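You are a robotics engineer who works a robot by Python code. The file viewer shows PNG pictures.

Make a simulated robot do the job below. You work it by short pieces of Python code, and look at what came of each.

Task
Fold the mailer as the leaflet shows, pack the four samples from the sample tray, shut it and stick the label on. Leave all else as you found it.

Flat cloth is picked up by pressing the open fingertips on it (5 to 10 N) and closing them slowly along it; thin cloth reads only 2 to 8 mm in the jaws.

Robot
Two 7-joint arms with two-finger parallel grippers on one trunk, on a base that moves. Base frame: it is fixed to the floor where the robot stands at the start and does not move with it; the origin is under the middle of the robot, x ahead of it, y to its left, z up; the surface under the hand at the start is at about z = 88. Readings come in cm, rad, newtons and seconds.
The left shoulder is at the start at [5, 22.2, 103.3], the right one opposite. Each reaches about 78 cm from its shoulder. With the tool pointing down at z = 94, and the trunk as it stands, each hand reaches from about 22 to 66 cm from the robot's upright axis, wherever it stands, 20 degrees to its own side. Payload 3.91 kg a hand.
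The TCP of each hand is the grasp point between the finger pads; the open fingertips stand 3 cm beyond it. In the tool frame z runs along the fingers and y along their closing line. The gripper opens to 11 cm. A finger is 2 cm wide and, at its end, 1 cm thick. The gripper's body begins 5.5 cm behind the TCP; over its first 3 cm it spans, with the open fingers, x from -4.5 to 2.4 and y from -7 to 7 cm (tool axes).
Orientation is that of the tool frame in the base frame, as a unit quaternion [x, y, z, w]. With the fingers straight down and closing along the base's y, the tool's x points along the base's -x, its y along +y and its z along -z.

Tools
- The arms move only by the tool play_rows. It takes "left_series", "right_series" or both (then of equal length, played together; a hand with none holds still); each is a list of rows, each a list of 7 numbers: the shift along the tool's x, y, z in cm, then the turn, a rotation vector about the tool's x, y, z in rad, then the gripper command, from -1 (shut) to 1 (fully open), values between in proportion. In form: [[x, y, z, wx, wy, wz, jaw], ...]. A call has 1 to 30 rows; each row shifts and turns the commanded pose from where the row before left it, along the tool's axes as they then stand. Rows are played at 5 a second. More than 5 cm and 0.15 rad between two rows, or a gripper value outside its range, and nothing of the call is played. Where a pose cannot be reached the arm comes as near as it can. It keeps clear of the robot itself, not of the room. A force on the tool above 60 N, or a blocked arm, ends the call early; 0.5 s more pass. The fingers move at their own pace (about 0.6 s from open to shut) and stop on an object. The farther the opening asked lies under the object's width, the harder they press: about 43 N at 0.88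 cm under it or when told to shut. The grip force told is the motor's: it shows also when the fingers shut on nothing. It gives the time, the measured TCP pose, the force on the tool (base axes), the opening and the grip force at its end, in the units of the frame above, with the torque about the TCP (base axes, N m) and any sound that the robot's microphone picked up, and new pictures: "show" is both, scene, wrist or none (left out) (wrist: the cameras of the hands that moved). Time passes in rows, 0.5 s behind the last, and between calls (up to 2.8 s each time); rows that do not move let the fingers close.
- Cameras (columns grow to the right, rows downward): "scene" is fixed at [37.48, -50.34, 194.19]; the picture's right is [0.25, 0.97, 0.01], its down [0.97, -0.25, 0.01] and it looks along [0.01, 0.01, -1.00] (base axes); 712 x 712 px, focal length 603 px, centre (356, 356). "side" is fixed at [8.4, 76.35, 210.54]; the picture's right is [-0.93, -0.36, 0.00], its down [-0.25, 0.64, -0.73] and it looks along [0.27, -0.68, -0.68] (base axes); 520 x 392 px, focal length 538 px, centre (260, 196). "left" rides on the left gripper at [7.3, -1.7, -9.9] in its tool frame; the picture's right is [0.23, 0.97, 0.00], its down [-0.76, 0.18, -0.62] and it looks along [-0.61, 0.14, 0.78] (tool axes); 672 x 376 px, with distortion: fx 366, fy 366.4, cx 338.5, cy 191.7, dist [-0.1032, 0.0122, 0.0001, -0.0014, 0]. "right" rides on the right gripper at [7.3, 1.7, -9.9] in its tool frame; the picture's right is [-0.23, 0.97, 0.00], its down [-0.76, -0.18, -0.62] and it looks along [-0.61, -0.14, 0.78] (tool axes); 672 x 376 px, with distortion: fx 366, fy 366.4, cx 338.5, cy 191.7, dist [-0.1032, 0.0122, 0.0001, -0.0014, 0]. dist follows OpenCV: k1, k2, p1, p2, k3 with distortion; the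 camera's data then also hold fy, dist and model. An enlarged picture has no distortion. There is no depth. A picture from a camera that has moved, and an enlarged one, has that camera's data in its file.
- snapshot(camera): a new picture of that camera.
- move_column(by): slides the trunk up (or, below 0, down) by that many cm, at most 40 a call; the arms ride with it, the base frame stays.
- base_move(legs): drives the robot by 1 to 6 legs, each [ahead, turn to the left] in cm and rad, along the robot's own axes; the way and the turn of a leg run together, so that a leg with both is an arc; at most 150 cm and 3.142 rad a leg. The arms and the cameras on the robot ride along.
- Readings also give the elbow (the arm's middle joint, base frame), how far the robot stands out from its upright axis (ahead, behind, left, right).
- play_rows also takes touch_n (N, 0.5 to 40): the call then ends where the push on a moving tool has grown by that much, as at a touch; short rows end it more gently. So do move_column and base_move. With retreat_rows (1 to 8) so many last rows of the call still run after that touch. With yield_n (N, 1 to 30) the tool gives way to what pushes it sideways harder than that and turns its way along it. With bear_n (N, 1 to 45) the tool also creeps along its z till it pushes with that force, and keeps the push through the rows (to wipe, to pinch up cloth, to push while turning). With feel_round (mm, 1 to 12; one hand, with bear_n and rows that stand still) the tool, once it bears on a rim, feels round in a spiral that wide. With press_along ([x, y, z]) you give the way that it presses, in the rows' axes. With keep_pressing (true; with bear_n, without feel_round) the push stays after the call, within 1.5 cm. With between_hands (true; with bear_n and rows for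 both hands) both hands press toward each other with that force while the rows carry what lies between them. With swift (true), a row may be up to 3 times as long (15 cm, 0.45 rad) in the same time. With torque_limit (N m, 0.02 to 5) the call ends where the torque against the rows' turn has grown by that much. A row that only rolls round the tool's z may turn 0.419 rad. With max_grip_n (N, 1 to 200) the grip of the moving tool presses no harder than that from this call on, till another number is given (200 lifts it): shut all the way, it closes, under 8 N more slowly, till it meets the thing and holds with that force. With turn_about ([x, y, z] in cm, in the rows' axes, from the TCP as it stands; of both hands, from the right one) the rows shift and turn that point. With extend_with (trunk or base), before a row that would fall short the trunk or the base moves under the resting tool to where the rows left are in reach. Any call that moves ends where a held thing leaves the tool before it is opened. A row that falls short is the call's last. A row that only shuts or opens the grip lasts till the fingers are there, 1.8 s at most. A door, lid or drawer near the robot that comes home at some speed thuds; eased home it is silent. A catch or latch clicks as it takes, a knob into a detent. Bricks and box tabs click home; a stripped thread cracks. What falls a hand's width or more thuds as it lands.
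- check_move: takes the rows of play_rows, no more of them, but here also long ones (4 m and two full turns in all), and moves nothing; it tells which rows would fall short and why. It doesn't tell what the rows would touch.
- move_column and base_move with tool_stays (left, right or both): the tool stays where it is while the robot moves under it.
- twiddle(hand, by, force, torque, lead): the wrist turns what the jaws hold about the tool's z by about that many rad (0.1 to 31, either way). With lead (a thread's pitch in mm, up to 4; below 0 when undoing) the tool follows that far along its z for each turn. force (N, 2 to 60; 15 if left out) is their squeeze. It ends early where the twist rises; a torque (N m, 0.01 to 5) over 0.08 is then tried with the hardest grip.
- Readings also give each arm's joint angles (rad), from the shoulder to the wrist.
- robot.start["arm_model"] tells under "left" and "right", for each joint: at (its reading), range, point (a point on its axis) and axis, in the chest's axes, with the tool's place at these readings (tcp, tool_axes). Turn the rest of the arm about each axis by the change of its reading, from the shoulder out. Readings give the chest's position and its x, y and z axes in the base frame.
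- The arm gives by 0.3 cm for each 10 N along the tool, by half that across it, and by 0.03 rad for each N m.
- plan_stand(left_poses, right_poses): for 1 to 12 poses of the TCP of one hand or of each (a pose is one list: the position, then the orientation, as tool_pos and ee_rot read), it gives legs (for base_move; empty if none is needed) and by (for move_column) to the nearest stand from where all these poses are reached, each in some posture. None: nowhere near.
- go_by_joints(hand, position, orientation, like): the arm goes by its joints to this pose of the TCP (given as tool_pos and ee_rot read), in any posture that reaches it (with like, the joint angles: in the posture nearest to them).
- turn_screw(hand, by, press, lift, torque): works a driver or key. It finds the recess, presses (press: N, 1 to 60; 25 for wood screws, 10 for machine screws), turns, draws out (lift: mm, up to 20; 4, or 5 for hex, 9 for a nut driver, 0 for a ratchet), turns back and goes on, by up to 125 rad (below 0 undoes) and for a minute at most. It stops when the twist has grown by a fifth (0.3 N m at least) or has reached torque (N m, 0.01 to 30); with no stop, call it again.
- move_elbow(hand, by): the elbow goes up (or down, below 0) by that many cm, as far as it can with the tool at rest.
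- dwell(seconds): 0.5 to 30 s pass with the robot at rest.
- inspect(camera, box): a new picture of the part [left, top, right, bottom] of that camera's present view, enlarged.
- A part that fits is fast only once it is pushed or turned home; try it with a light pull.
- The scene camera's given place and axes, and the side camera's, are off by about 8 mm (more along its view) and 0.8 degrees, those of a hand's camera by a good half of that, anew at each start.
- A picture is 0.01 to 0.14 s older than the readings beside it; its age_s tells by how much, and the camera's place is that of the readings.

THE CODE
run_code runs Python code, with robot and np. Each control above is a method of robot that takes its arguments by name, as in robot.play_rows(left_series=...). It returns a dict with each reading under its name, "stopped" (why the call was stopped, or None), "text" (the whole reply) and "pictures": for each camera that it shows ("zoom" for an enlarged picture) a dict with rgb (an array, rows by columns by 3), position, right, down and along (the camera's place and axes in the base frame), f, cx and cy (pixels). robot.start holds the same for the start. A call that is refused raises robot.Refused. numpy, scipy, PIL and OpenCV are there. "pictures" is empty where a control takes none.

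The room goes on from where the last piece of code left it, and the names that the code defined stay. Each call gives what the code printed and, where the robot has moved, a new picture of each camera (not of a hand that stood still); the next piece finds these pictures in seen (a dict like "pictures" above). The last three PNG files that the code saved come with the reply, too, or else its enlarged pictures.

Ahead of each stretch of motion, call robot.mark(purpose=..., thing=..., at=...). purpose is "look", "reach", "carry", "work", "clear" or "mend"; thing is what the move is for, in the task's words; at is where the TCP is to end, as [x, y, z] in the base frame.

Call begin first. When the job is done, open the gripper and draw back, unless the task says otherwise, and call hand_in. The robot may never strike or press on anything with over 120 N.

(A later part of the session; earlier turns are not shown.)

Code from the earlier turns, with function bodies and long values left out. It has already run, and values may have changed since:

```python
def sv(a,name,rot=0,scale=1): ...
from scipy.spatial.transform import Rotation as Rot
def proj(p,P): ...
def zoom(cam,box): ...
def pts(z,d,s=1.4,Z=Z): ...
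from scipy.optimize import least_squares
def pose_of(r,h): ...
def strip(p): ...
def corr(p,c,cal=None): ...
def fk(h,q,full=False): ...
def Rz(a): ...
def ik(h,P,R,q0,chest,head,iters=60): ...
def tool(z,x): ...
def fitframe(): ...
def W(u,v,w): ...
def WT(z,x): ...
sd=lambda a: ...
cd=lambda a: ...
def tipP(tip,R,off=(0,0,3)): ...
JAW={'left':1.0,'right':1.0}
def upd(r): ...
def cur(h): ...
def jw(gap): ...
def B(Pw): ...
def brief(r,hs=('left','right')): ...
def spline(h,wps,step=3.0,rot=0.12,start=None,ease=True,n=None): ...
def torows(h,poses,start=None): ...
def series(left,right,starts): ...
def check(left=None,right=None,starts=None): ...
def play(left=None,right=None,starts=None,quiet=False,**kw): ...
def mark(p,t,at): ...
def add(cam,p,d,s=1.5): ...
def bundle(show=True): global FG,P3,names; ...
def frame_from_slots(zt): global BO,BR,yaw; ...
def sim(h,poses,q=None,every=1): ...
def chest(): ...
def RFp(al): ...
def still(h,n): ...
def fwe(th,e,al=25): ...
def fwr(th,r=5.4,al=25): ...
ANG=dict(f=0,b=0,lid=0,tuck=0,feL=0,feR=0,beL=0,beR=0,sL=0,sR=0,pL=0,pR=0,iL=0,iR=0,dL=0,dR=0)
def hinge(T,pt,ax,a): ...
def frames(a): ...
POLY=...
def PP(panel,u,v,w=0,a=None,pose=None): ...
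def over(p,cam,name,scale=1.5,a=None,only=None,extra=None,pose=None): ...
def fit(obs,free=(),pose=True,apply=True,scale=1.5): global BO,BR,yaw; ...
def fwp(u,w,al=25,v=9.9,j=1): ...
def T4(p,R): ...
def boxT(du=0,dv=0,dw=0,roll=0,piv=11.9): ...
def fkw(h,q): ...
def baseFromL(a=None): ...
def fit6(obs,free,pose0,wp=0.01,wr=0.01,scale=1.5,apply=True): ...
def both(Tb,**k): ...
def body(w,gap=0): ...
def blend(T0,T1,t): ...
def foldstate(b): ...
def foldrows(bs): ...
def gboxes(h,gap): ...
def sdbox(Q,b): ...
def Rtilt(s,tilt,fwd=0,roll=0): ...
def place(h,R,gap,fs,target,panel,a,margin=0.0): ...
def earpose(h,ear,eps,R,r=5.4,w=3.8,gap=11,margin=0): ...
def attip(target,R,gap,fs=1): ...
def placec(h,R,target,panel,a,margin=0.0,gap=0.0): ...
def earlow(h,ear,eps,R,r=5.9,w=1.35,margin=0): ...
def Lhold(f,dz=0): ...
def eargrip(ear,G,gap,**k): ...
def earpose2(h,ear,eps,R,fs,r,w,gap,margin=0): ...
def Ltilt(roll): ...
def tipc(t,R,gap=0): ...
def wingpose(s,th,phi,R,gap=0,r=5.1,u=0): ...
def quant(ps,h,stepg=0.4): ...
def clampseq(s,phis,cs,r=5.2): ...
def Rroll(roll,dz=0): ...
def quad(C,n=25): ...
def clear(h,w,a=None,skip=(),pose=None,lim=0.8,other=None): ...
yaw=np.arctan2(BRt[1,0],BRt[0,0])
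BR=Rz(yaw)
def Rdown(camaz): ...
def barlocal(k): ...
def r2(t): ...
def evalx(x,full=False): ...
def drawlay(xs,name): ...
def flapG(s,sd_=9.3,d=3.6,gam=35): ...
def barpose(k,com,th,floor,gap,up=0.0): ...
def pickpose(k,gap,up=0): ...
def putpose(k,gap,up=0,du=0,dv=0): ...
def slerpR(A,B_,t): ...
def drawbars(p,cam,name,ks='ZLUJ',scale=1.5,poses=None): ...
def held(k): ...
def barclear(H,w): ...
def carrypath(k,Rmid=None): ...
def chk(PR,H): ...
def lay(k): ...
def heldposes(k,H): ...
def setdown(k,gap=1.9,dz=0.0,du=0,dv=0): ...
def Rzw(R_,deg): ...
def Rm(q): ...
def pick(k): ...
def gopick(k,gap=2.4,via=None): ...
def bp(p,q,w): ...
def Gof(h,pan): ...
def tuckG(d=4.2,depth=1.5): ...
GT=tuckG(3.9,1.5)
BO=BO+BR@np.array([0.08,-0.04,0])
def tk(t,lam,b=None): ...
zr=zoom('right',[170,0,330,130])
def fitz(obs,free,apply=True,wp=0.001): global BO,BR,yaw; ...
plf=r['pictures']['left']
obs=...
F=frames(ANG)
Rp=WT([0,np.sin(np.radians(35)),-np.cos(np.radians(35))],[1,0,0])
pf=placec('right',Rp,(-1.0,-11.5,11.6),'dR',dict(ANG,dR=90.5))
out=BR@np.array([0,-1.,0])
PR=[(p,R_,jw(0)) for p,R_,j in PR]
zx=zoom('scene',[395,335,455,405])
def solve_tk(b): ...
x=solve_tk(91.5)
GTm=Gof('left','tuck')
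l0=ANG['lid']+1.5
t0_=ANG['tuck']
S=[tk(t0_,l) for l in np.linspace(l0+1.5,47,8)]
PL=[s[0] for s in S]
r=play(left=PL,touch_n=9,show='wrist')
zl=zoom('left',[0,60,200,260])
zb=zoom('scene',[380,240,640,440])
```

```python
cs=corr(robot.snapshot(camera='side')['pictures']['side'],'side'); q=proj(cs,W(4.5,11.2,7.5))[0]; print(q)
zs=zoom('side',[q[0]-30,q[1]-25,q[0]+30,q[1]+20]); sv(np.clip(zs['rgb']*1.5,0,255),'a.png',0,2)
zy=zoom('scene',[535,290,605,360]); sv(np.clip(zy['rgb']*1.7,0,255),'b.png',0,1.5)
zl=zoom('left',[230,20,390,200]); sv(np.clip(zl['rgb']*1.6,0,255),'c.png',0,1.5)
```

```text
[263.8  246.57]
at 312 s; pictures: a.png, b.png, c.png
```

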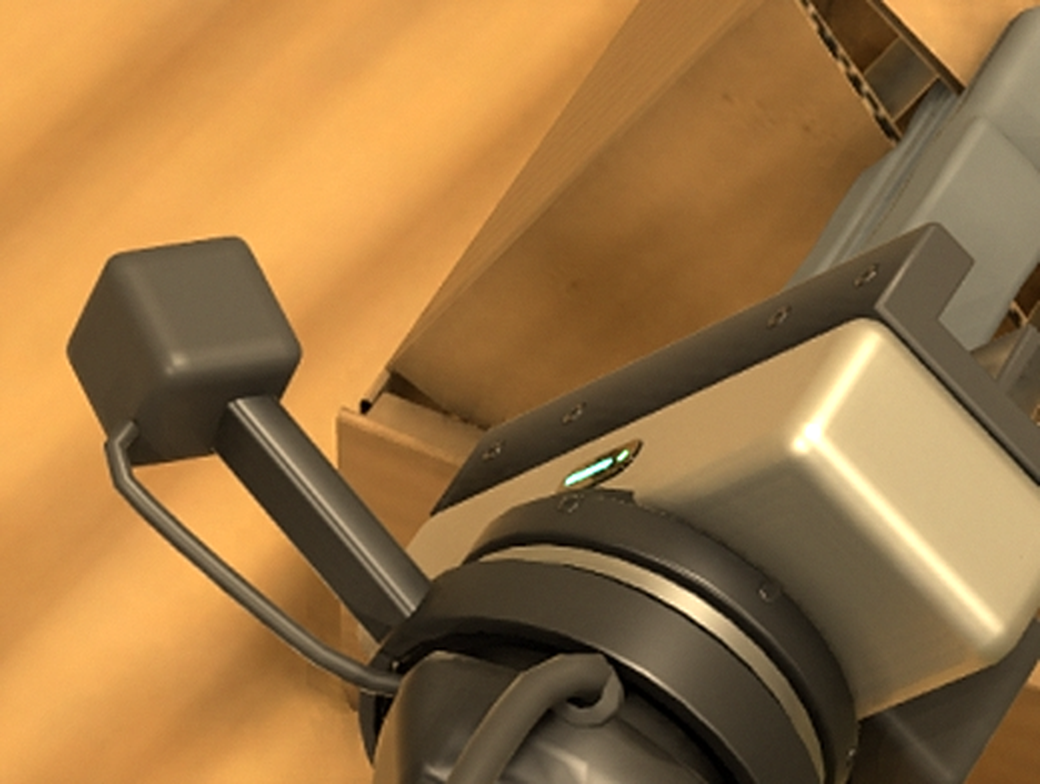

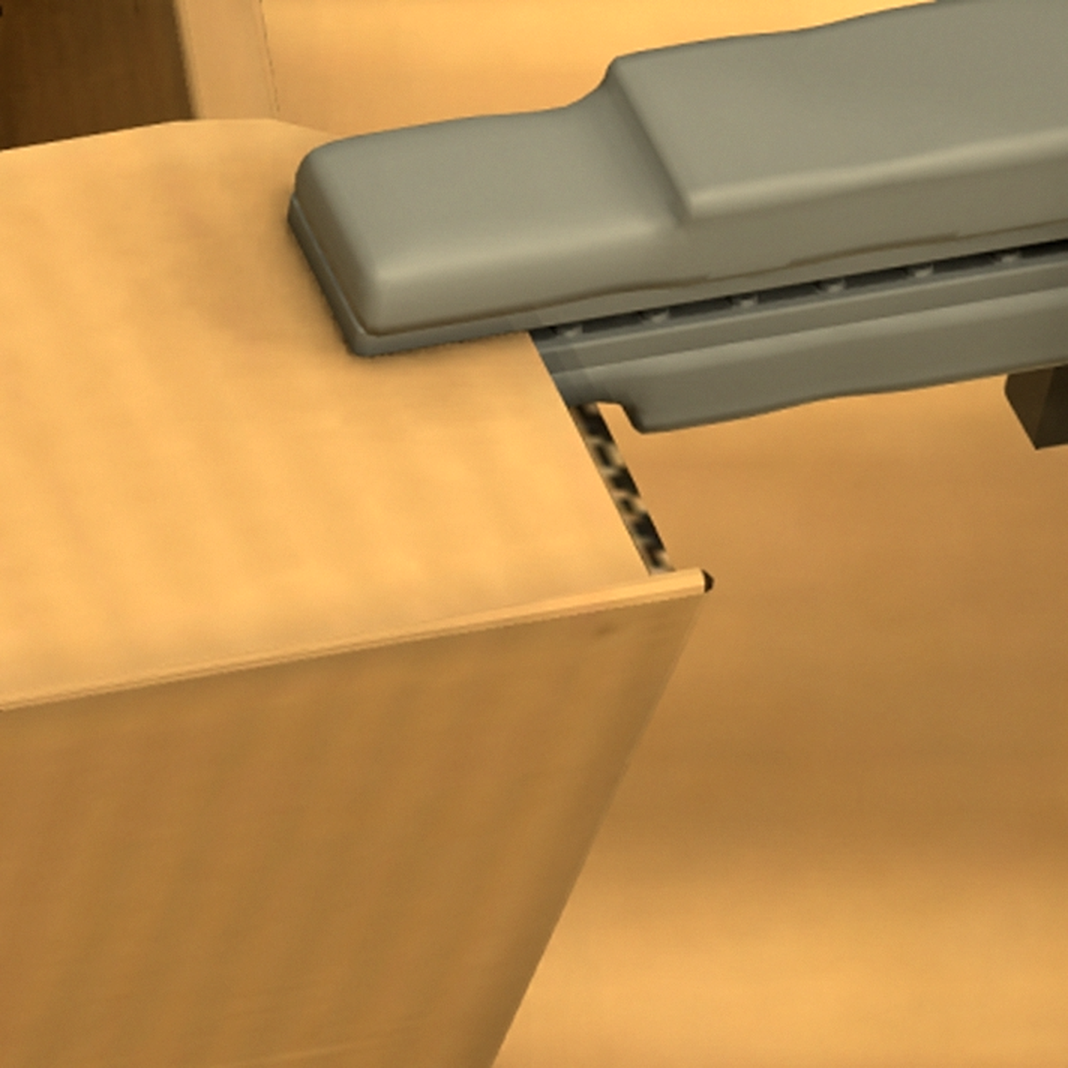

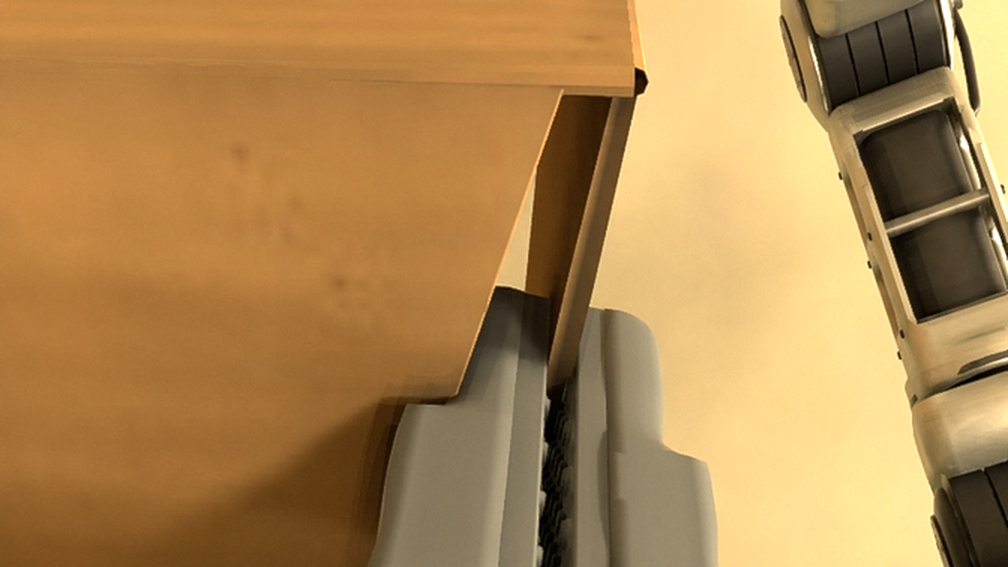

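```python
x=solve_tk(91.5); ANG.update(b=91.5,tuck=x[0],lid=x[1]); GTm=Gof('left','tuck'); l0=ANG['lid']+1.5; t0_=ANG['tuck']
w1=tk(t0_-2,l0-1)[0]; w2=tk(t0_-4,l0-2)[0]; z_=w2[1][:,2]; w3=tk(t0_-1.5,l0-2)[0]
PL=[w1,w2,w2,(w2[0],w2[1],jw(0.65)),(w2[0],w2[1],jw(0.65))]+[(w2[0]+z_*d,w2[1],jw(0.65)) for d in (0.25,0.5,0.65)]+[(w3[0]+z_*0.65,w3[1],jw(0.65)),(w3[0]+z_*0.65,w3[1],-1),(w3[0]+z_*0.65,w3[1],-1)]
mark('mend','left side flap of the lid, pressed inside the wall',PL[-1][0])
r=play(left=PL,show='wrist'); print(BR.T@np.array(r['left_ft_torque']),BR.T@np.array(r['right_contact_force']))
zy=zoom('scene',[535,290,605,360]); sv(np.clip(zy['rgb']*1.7,0,255),'a.png',0,1.5)
zl=zoom('left',[230,20,390,200]); sv(np.clip(zl['rgb']*1.6,0,255),'c.png',0,1.5)
zb=zoom('scene',[380,240,640,440]); sv(zb['rgb'],'b.png',0,1.5)
```

```text
b 91.5 tuck 100.7 lam 30.8 [ 0.08 -0.13  0.06]
t 314.6 stopped: None
  left tcp [ 38.99 -18.12 106.07] tip(box) [-2.74  7.98 17.55] z [-0.   -1.   -0.01] F(box) [ 0.93  0.79 -0.4 ] gap 0.17 gf 43.0 q [ 0.85  1.   -0.87  1.79 -0.45  0.97 -0.5 ]
  > left joints allow a turn about the tool's z of: [2.967, -4.363]
[-0.05  0.26  0.12] [ 0.13 -0.29  0.1 ]
at 315 s; pictures: scene, left, side, a.png, c.png, b.png
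```

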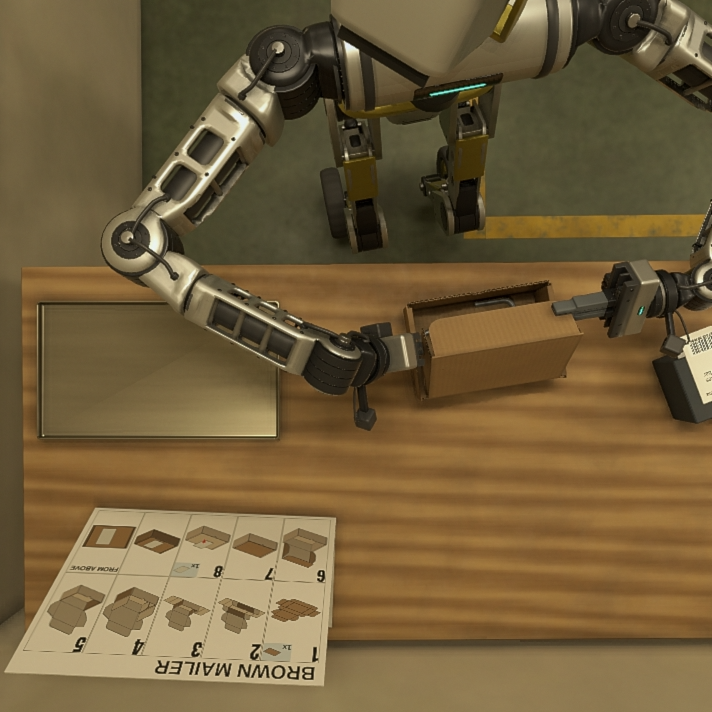

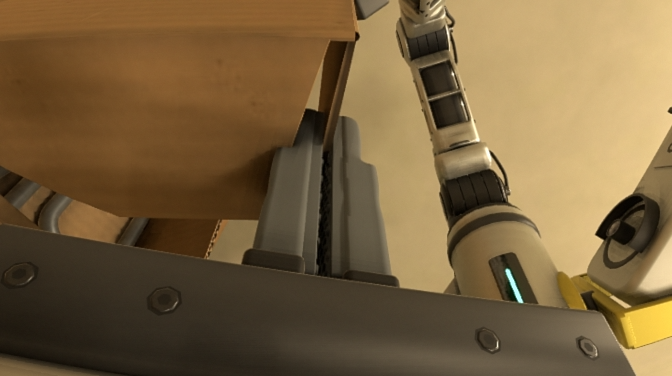

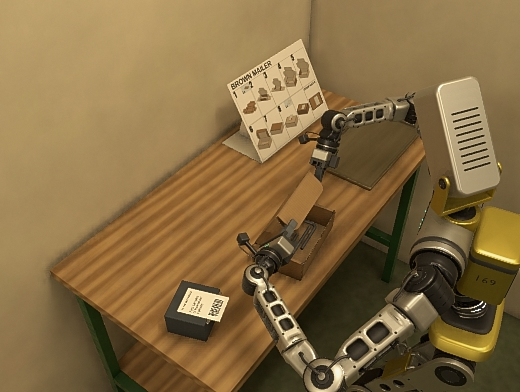

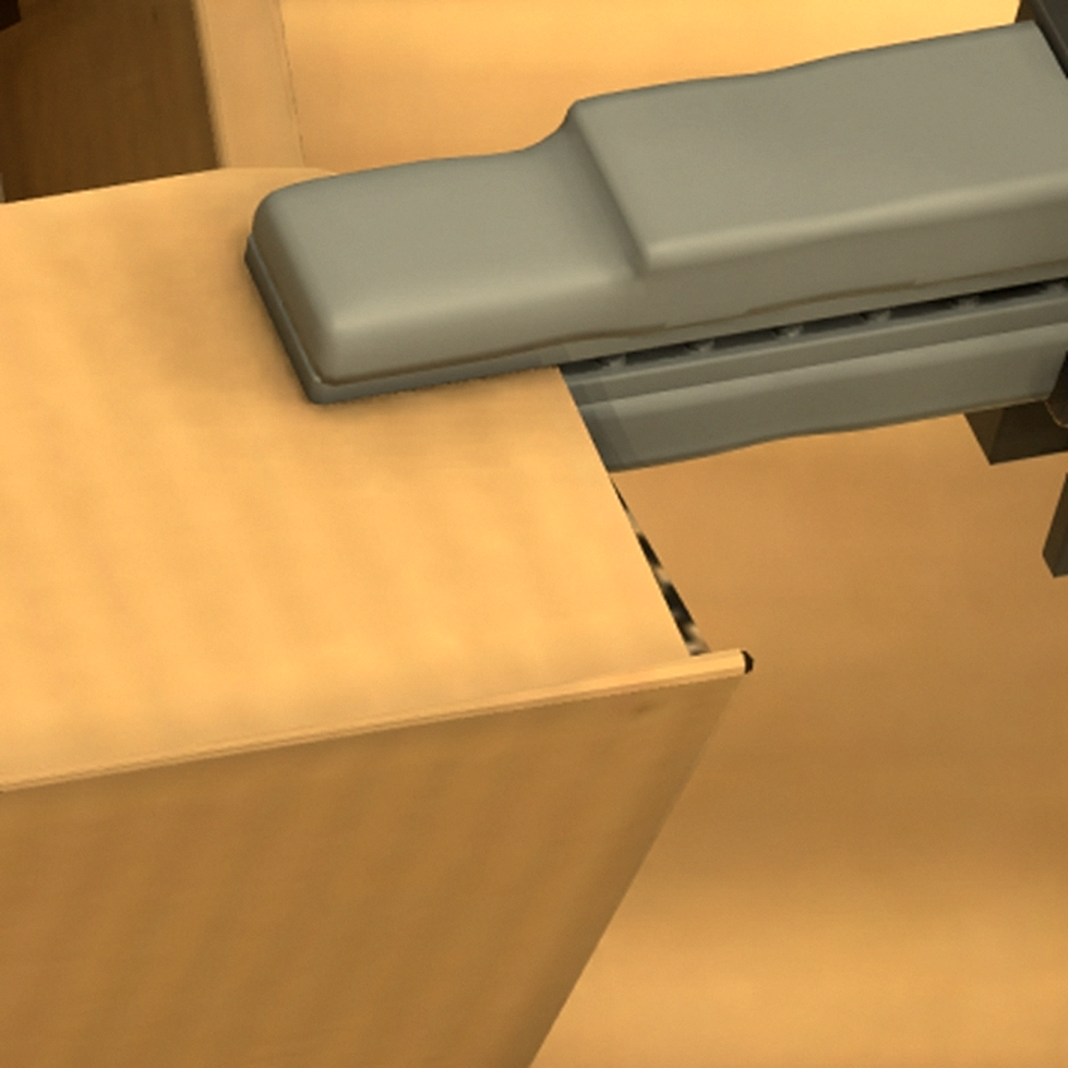

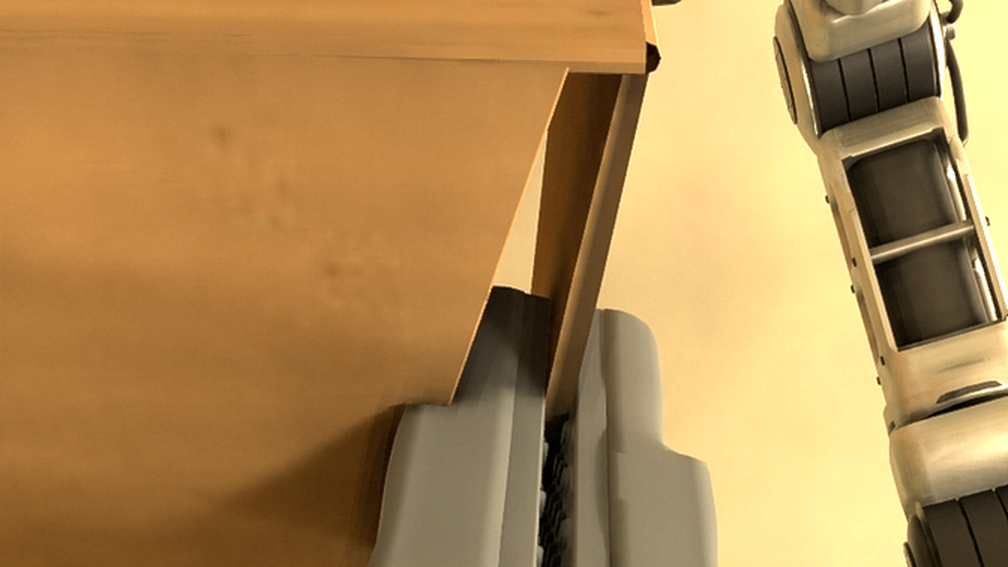

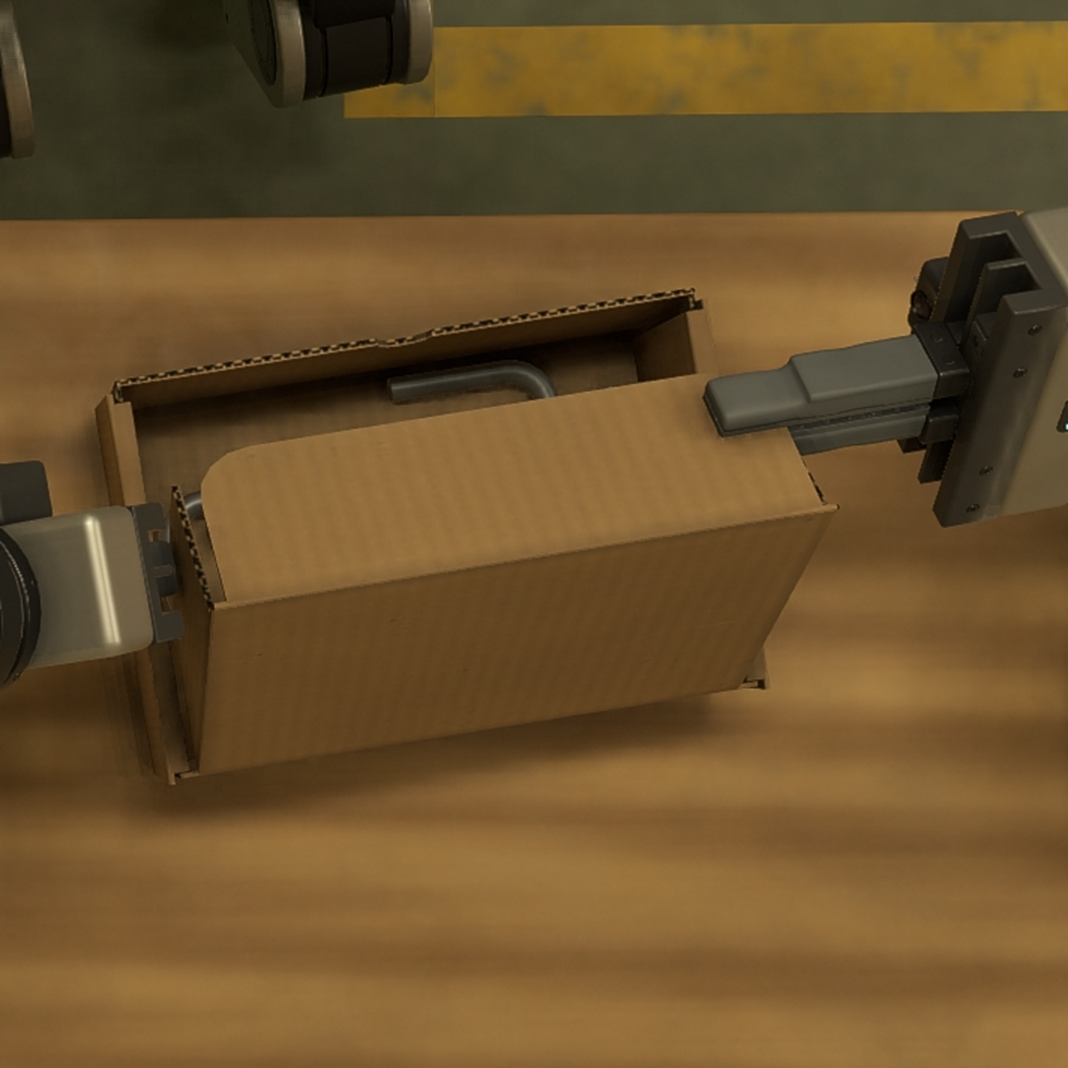

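```python
plf=r['pictures']['left']
obs=[('scene',zb,'f',-14.96,11.6,-0.11,692,292),('scene',zb,'f',-14.96,-11.6,-0.11,116,384),
('scene',zb,'lid',29.97,-10.78,-0.18,216,606),('scene',zb,'lid',29.97,10.78,-0.18,836,508),
('scene',zb,'b',15.03,-11.6,-0.11,177,776),('scene',zb,'b',15.03,11.6,-0.11,759,684),
('scene',zb,'sR',7.79,-19.22,-0.11,171,784),('scene',zb,'sL',7.79,19.22,-0.11,767,689),('scene',zb,'sL',-7.79,19.22,-0.11,702,299),
('scene',zb,'dR',27.02,-17.08,-0.11,175,487),('left',plf,'lid',29.97,10.78,-0.11,535,53),('scene',zb,'tuck',36.6,-8.3,-0.22,250,447),('scene',zb,'tuck',36.6,8.3,-0.22,697,375)]
fitz(obs,('f','b','lid','tuck','dR'))
ANG['dL']=91
# the jaws fix the tuck's direction
p,R_=cur('left'); xb=BR.T@R_[:,0]; al=np.degrees(np.arctan2(xb[0],-xb[2]))%360; print('tuck direction by hand',al,'by fit',ANG['b']+ANG['lid']-90+ANG['tuck'])
ANG['tuck']=al-(ANG['b']+ANG['lid']-90); GTm=Gof('left','tuck'); print(GTm[:3,3],ANG)
```

```text
shift [ 0.    0.14 -0.61] {'f': 86.8, 'b': 91.9, 'lid': 24.9, 'tuck': 102.0, 'dR': 90.5} res [ 0.11 -0.03 -0.04  0.02 -0.16  0.03  0.   -0.05  0.04 -0.   -0.03 -0.03  0.02 -0.01  0.02 -0.02  0.12  0.    0.    0.02 -0.06 -0.01 -0.26  0.05  0.17 -0.01]
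tuck direction by hand 128.60031868650464 by fit 128.84487773704154
[34.63 10.82 -0.  ] {'f': np.float64(86.83506638801215), 'b': np.float64(91.87656529379942), 'lid': np.float64(24.945965051884947), 'tuck': np.float64(101.77778834082028), 'feL': 89, 'feR': 90, 'beL': 89, 'beR': 90, 'sL': 90, 'sR': 90, 'pL': 90, 'pR': 90, 'iL': 90, 'iR': 90, 'dL': 91, 'dR': np.float64(90.46708154316332)}
at 315 s; pictures: none, as the robot has not moved
```

```python
l0=ANG['lid']+ANG['b']-90; t0_=ANG['tuck']
S=[tk(t,l) for t,l in zip(np.linspace(t0_,t0_-0.5,8),np.linspace(l0+2,48,8))]; PL=[s[0] for s in S]
mark('work','lid swung down, side flaps inside',PL[-1][0])
r=play(left=PL,touch_n=9,show='wrist'); print(BR.T@np.array(r['left_ft_torque']))
print(B(cur('left')[0]),B(PL[-1][0])); x=solve_tk(ANG['b']); ANG.update(tuck=x[0],lid=x[1])
over(r['pictures']['left'],'left','c.png',only=('dL','lid','tuck','pL','f'))
zb=zoom('scene',[380,240,640,440]); over(zb,'scene','b.png',only=('dR','lid','tuck','b','f','pL','pR'))
```

```text
t 317.3 stopped: None
  left tcp [ 36.01 -17.82 101.8 ] tip(box) [-5.8   7.81 13.3 ] z [ 0.01 -1.    0.  ] F(box) [0.29 0.13 0.2 ] gap 0.17 gf 43.0 q [ 0.63  1.02 -0.76  1.87 -0.48  0.95 -0.95]
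  > left joints allow a turn about the tool's z of: [2.443, -4.712]
[-0.19  0.25  0.29]
[-5.83 10.81 13.3 ] [-5.92 10.82 13.16]
b 91.87656529379942 tuck 102.0 lam 47.4 [ 0.03 -0.03  0.02]
at 317 s; pictures: scene, left, side, c.png, b.png
```

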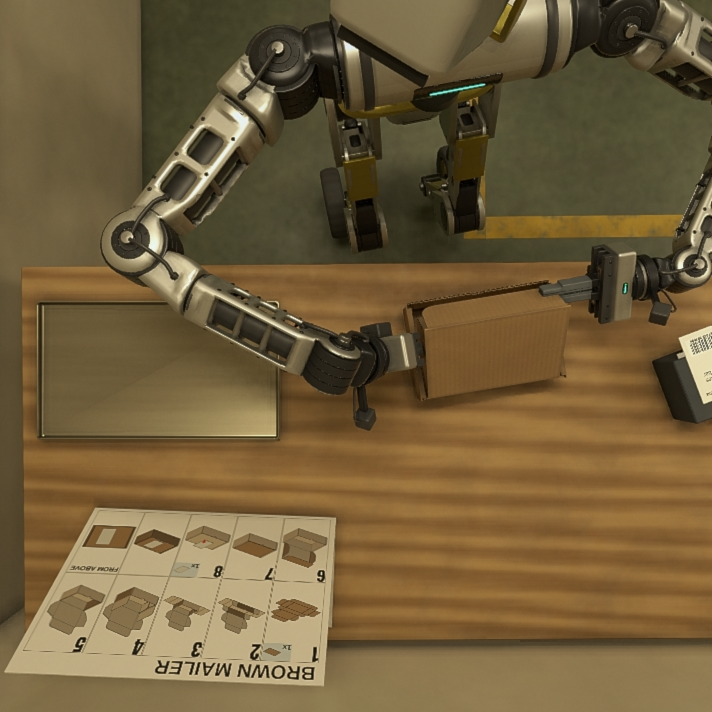

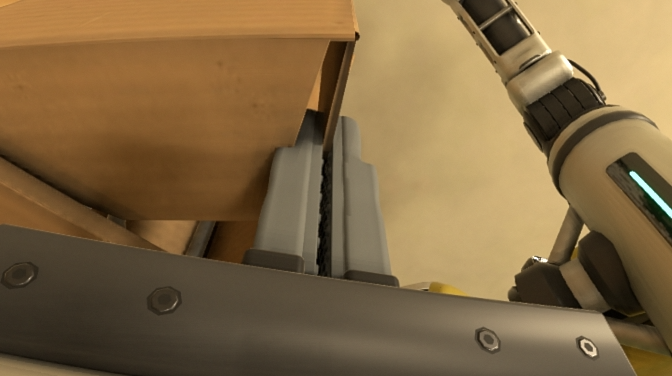

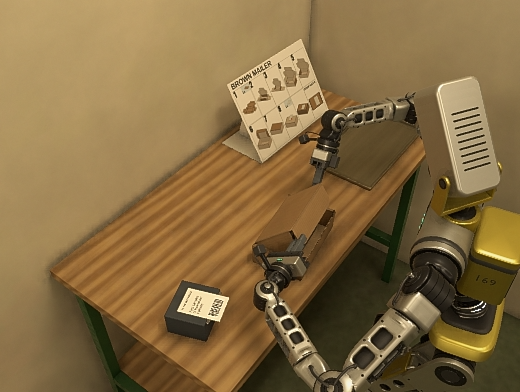

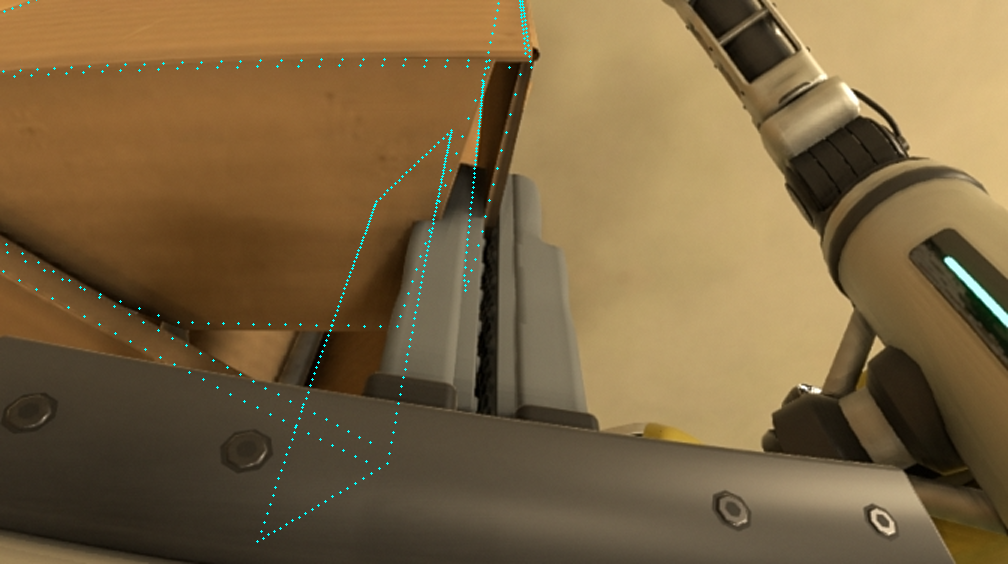

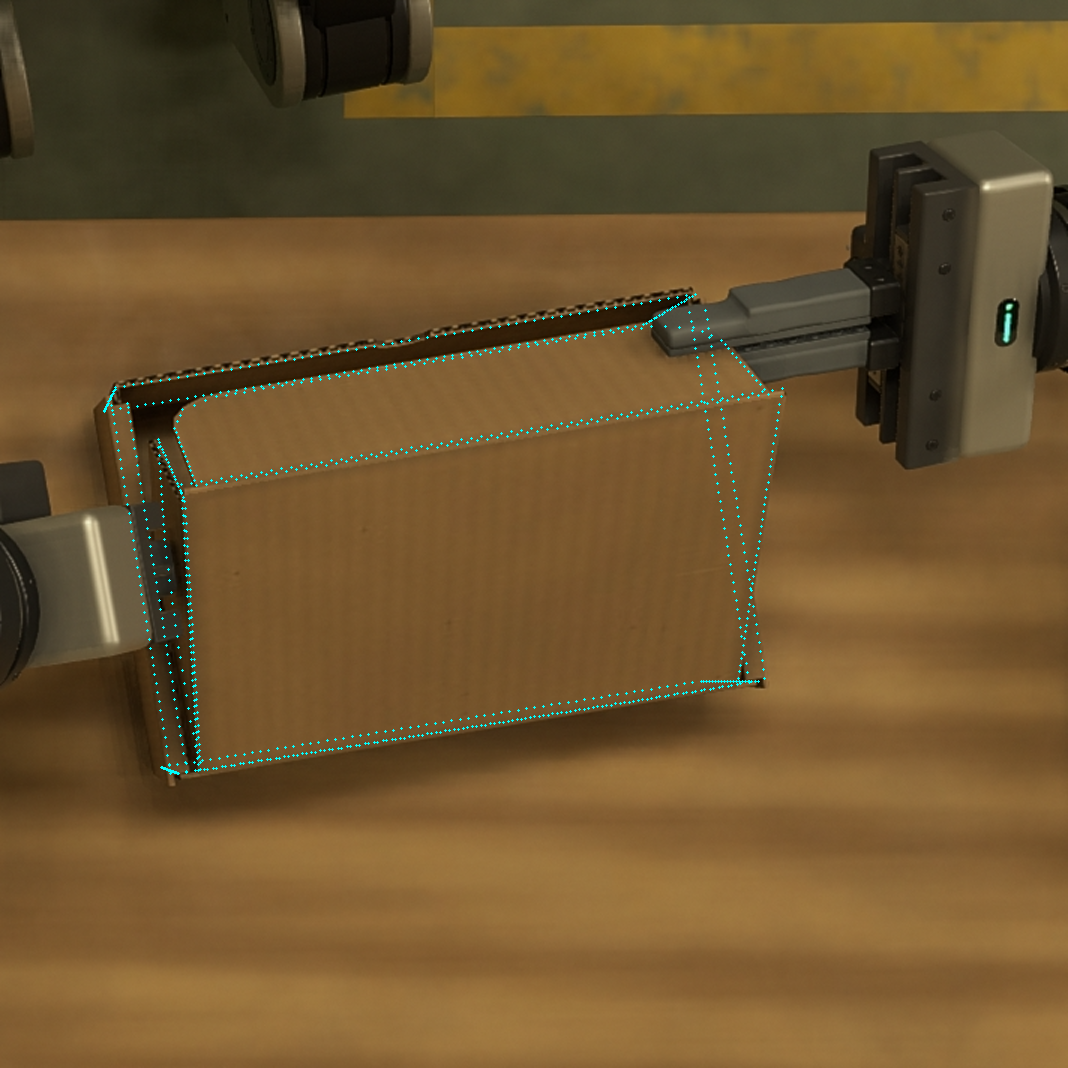

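```python
l0=ANG['lid']+ANG['b']-90; t0_=ANG['tuck']
ls=np.interp(np.arange(1,15),[0,7,14],[l0,60,61.5]); S=[tk(t0_-0.7*min(1,i/6),l) for i,l in enumerate(ls)]; PL=[s[0] for s in S]
pr,Rr=cur('right'); Rv=WT([0,0.12,-1],[1,0,0]); b0=B(pr)
PR=[(pr,Rr,-1)]*3+spline('right',[(W(-1.3,b0[1]-1.2,b0[2]+1.5),Rr,-1),(W(-2,-12,18.3),slerpR(Rr,Rv,0.5),-1),(W(-3,-2.5,17.6),Rv,-1)],n=11)
for i in range(14):
    a=dict(S[i][1],dR=88,dL=90); c1=clear('right',PR[i],a,lim=0.6,other=(PL[i][0],PL[i][1],jw(0.2))); c2=clear('left',(PL[i][0],PL[i][1],jw(0.2)),a,skip=('tuck','dL'),lim=0.8)
    if c1 or c2: print(i,c1,c2)
print('tip',(frames(S[-1][1])['tuck']@np.array([36.6,0,-0.22,1]))[:3])
mark('work','lid swung down, tuck behind the front wall',PL[-1][0])
r=play(left=PL,right=PR,show='wrist'); print(BR.T@np.array(r['left_ft_torque']))
x=solve_tk(ANG['b']); ANG.update(tuck=x[0],lid=x[1],dR=88)
over(r['pictures']['left'],'left','c.png',only=('lid','tuck','pL','f'))
zb=zoom('scene',[380,240,640,440]); sv(zb['rgb'],'b.png',0,1.5)
```

```text
0 [('dR', 'tip-', 0.1)] []
1 [('dR', 'tip-', 0.11)] []
2 [('lid', 'tip-', 0.46), ('dR', 'tip-', 0.13)] []
tip [-7.72  0.    8.04]
t 320.6 stopped: None
  left tcp [ 34.76 -17.8   98.41] tip(box) [-7.06  7.7   9.91] z [ 0.01 -1.    0.  ] F(box) [-0.18  1.79  0.8 ] gap 0.17 gf 42.8 q [ 0.5   1.   -0.71  1.86 -0.53  0.97 -1.25]
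  right tcp [ 37.55 -31.23 106.18] tip(box) [-2.91 -2.   14.7 ] z [ 0.    0.12 -0.99] F(box) [-0.2  -0.02  0.1 ] gap 0.0 gf 33.3 q [ 1.92  0.34 -1.62  1.61 -1.21  1.5   1.29]
  > left joints allow a turn about the tool's z of: [2.094, -5.061]
  > right joints allow a turn about the tool's z of: [2.269, -4.363]
[-0.51  0.1   0.11]
b 91.87656529379942 tuck 100.9 lam 61.6 [ 0.11 -0.06  0.06]
at 321 s; pictures: scene, right, left, side, c.png, b.png
```

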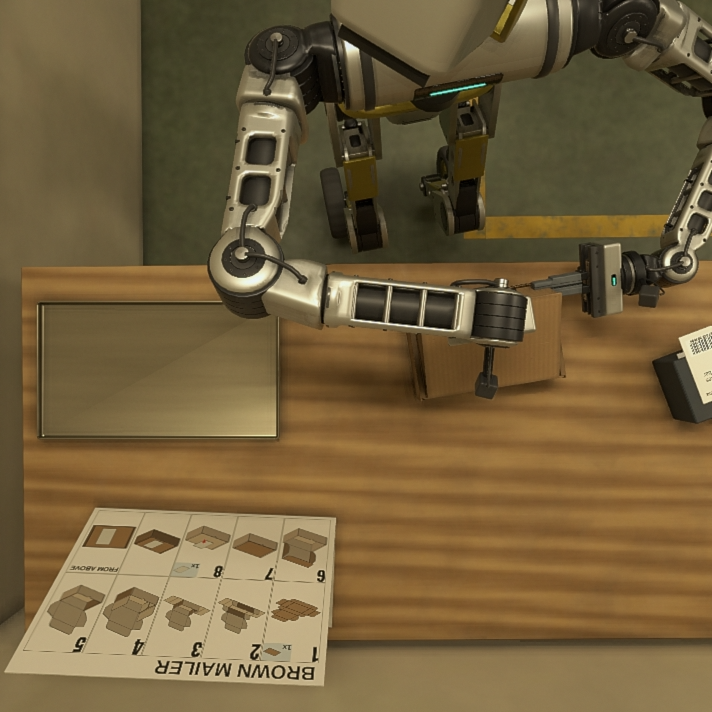

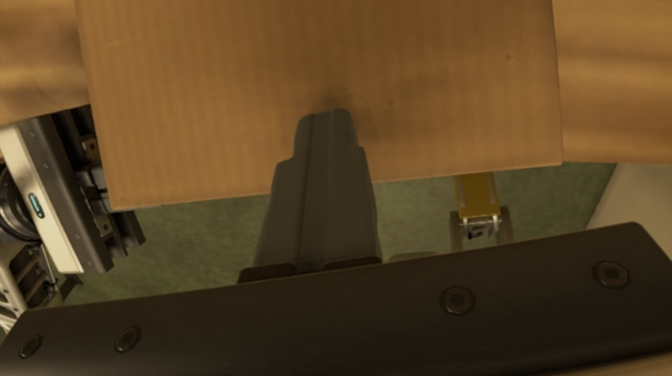

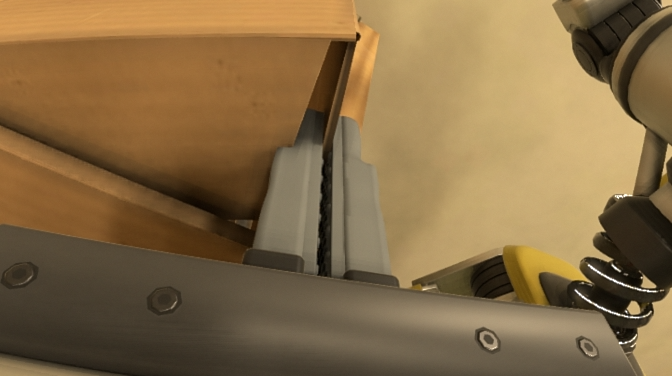

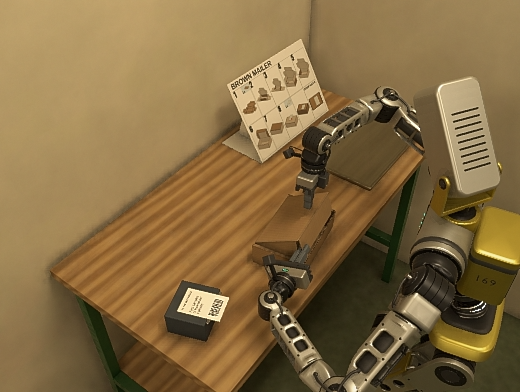

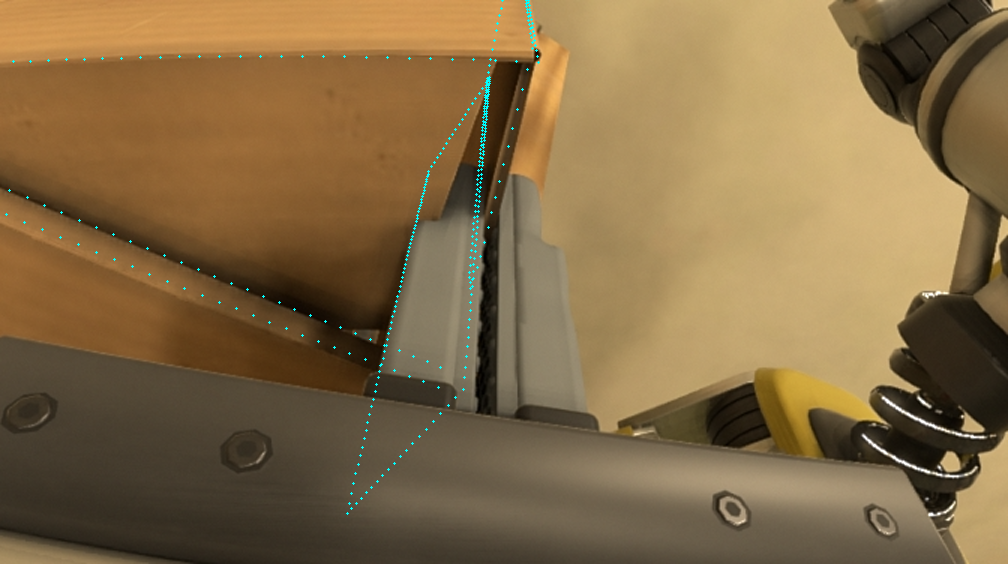

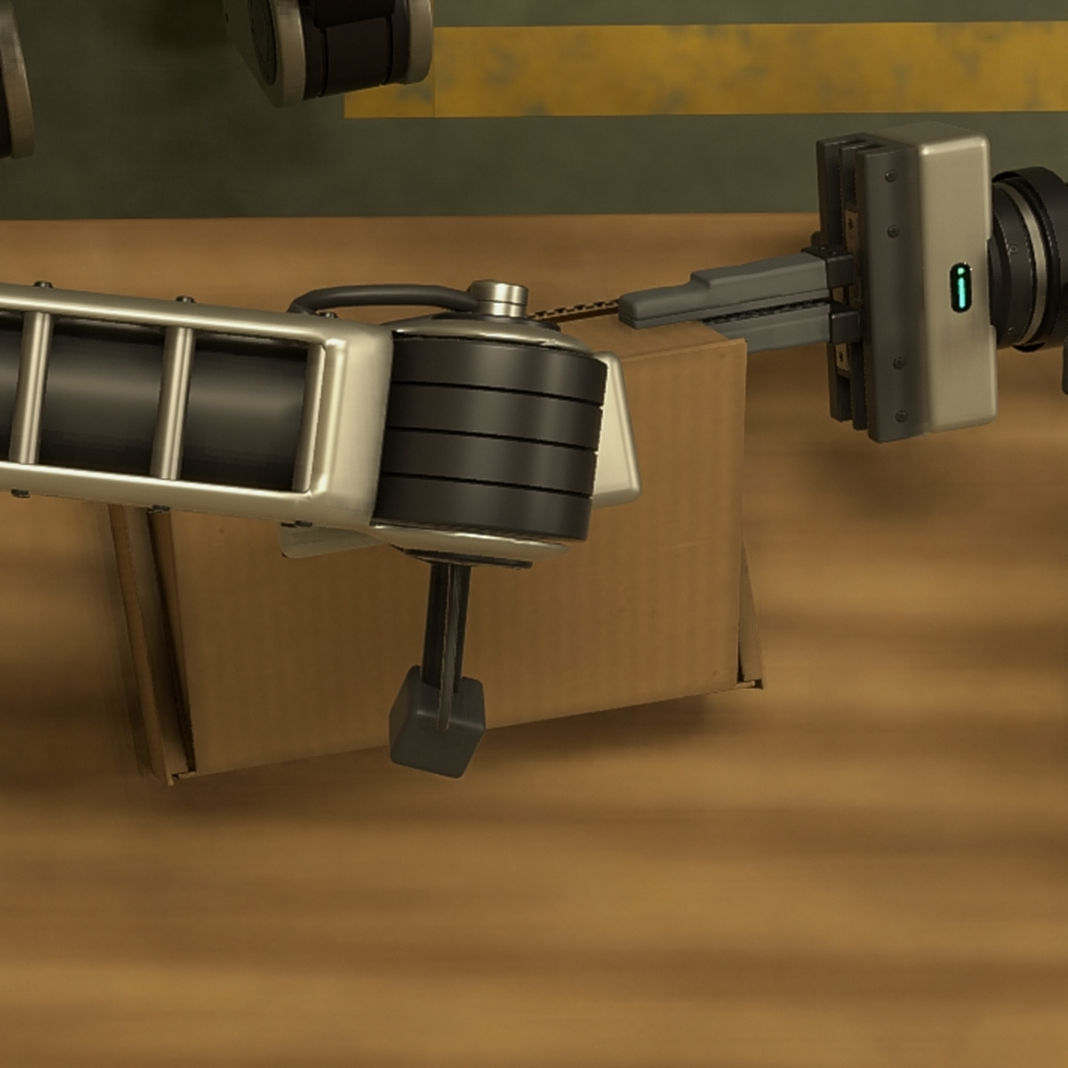

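```python
zy=zoom('scene',[500,268,550,310]); sv(np.clip(zy['rgb']*1.7,0,255),'a.png',0,1.5)
zs=zoom('side',[285,200,350,275]); sv(np.clip(zs['rgb']*1.5,0,255),'b.png',0,2)
```

```text
at 321 s; pictures: a.png, b.png
```

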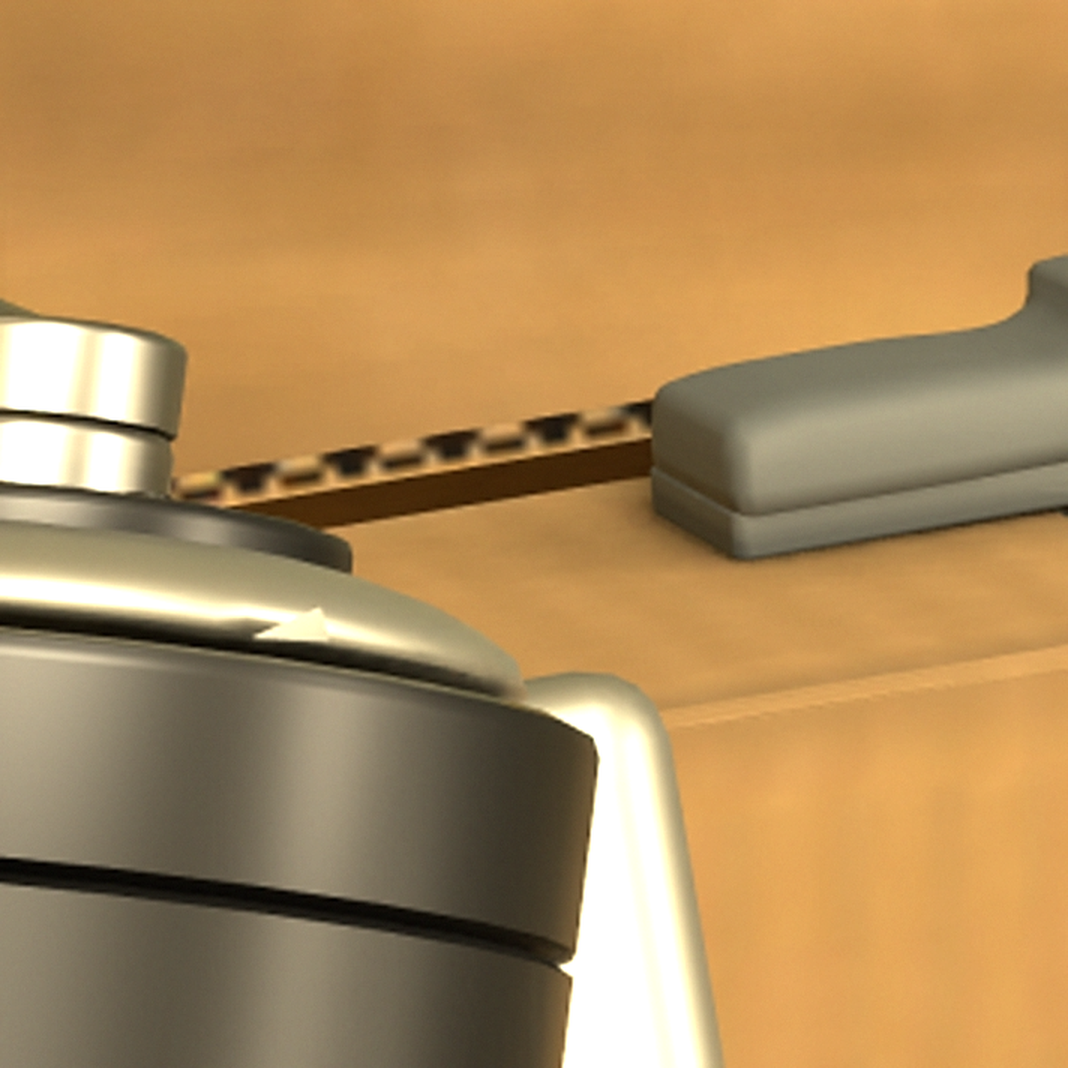

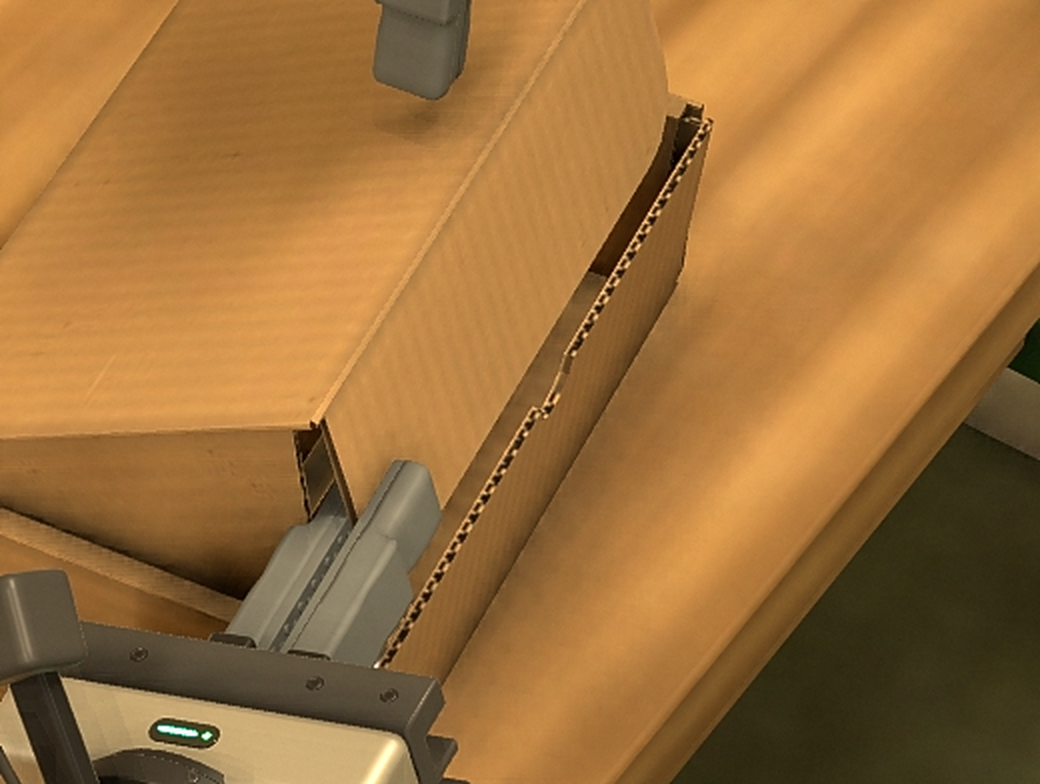

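```python
GTm=Gof('left','tuck'); l0=ANG['lid']+ANG['b']-90; t0_=ANG['tuck']
S=[tk(t0_,l) for l in np.linspace(l0+1,69.5,8)]; PL=[s[0] for s in S]
pr,Rr=cur('right'); PR=[(pr+BR@np.array([-0.5*min(1,i/5),0,-1.4*min(1,i/6)]),Rr,-1) for i in range(1,9)]
r=play(left=PL,right=PR,touch_n=4,show='wrist'); print(BR.T@np.array(r['left_ft_torque']))
x=solve_tk(ANG['b']); ANG.update(tuck=x[0],lid=x[1]); print('tip',(frames(ANG)['tuck']@np.array([36.6,0,-0.22,1]))[:3])
zs=zoom('side',[285,200,350,275]); sv(np.clip(zs['rgb']*1.5,0,255),'b.png',0,2)
zy=zoom('scene',[500,268,550,310]); sv(np.clip(zy['rgb']*1.7,0,255),'a.png',0,1.0)
```

```text
t 322.8 stopped: stopped in row 8 (left hand): the force on the tool changed by as much as was asked; the commanded pose now lies on the row's line, as far along as the tool got
  left tcp [ 34.63 -17.74  96.94] tip(box) [-7.19  7.75  8.45] z [ 0.01 -1.    0.  ] F(box) [ 0.02 -0.2   1.2 ] gap 0.17 gf 42.7 q [ 0.45  0.97 -0.69  1.84 -0.55  0.99 -1.38]
  right tcp [ 36.97 -31.36 104.83] tip(box) [-3.48 -2.19 13.35] z [ 0.    0.12 -0.99] F(box) [ 0.2  -0.98  0.5 ] gap 0.0 gf 33.4 q [ 1.9   0.35 -1.64  1.65 -1.23  1.47  1.32]
  > left joints allow a turn about the tool's z of: [2.094, -5.236]
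  > right joints allow a turn about the tool's z of: [2.269, -4.363]
  > stopped in row 8 (left hand): the force on the tool changed by as much as was asked; the commanded pose now lies on the row's line, as far along as the tool got
[-0.03  0.28  0.01]
b 91.87656529379942 tuck 101.9 lam 67.3 [ 0.02 -0.01  0.01]
tip [-7.67  0.    6.5 ]
at 323 s; pictures: scene, right, left, side, b.png, a.png
```

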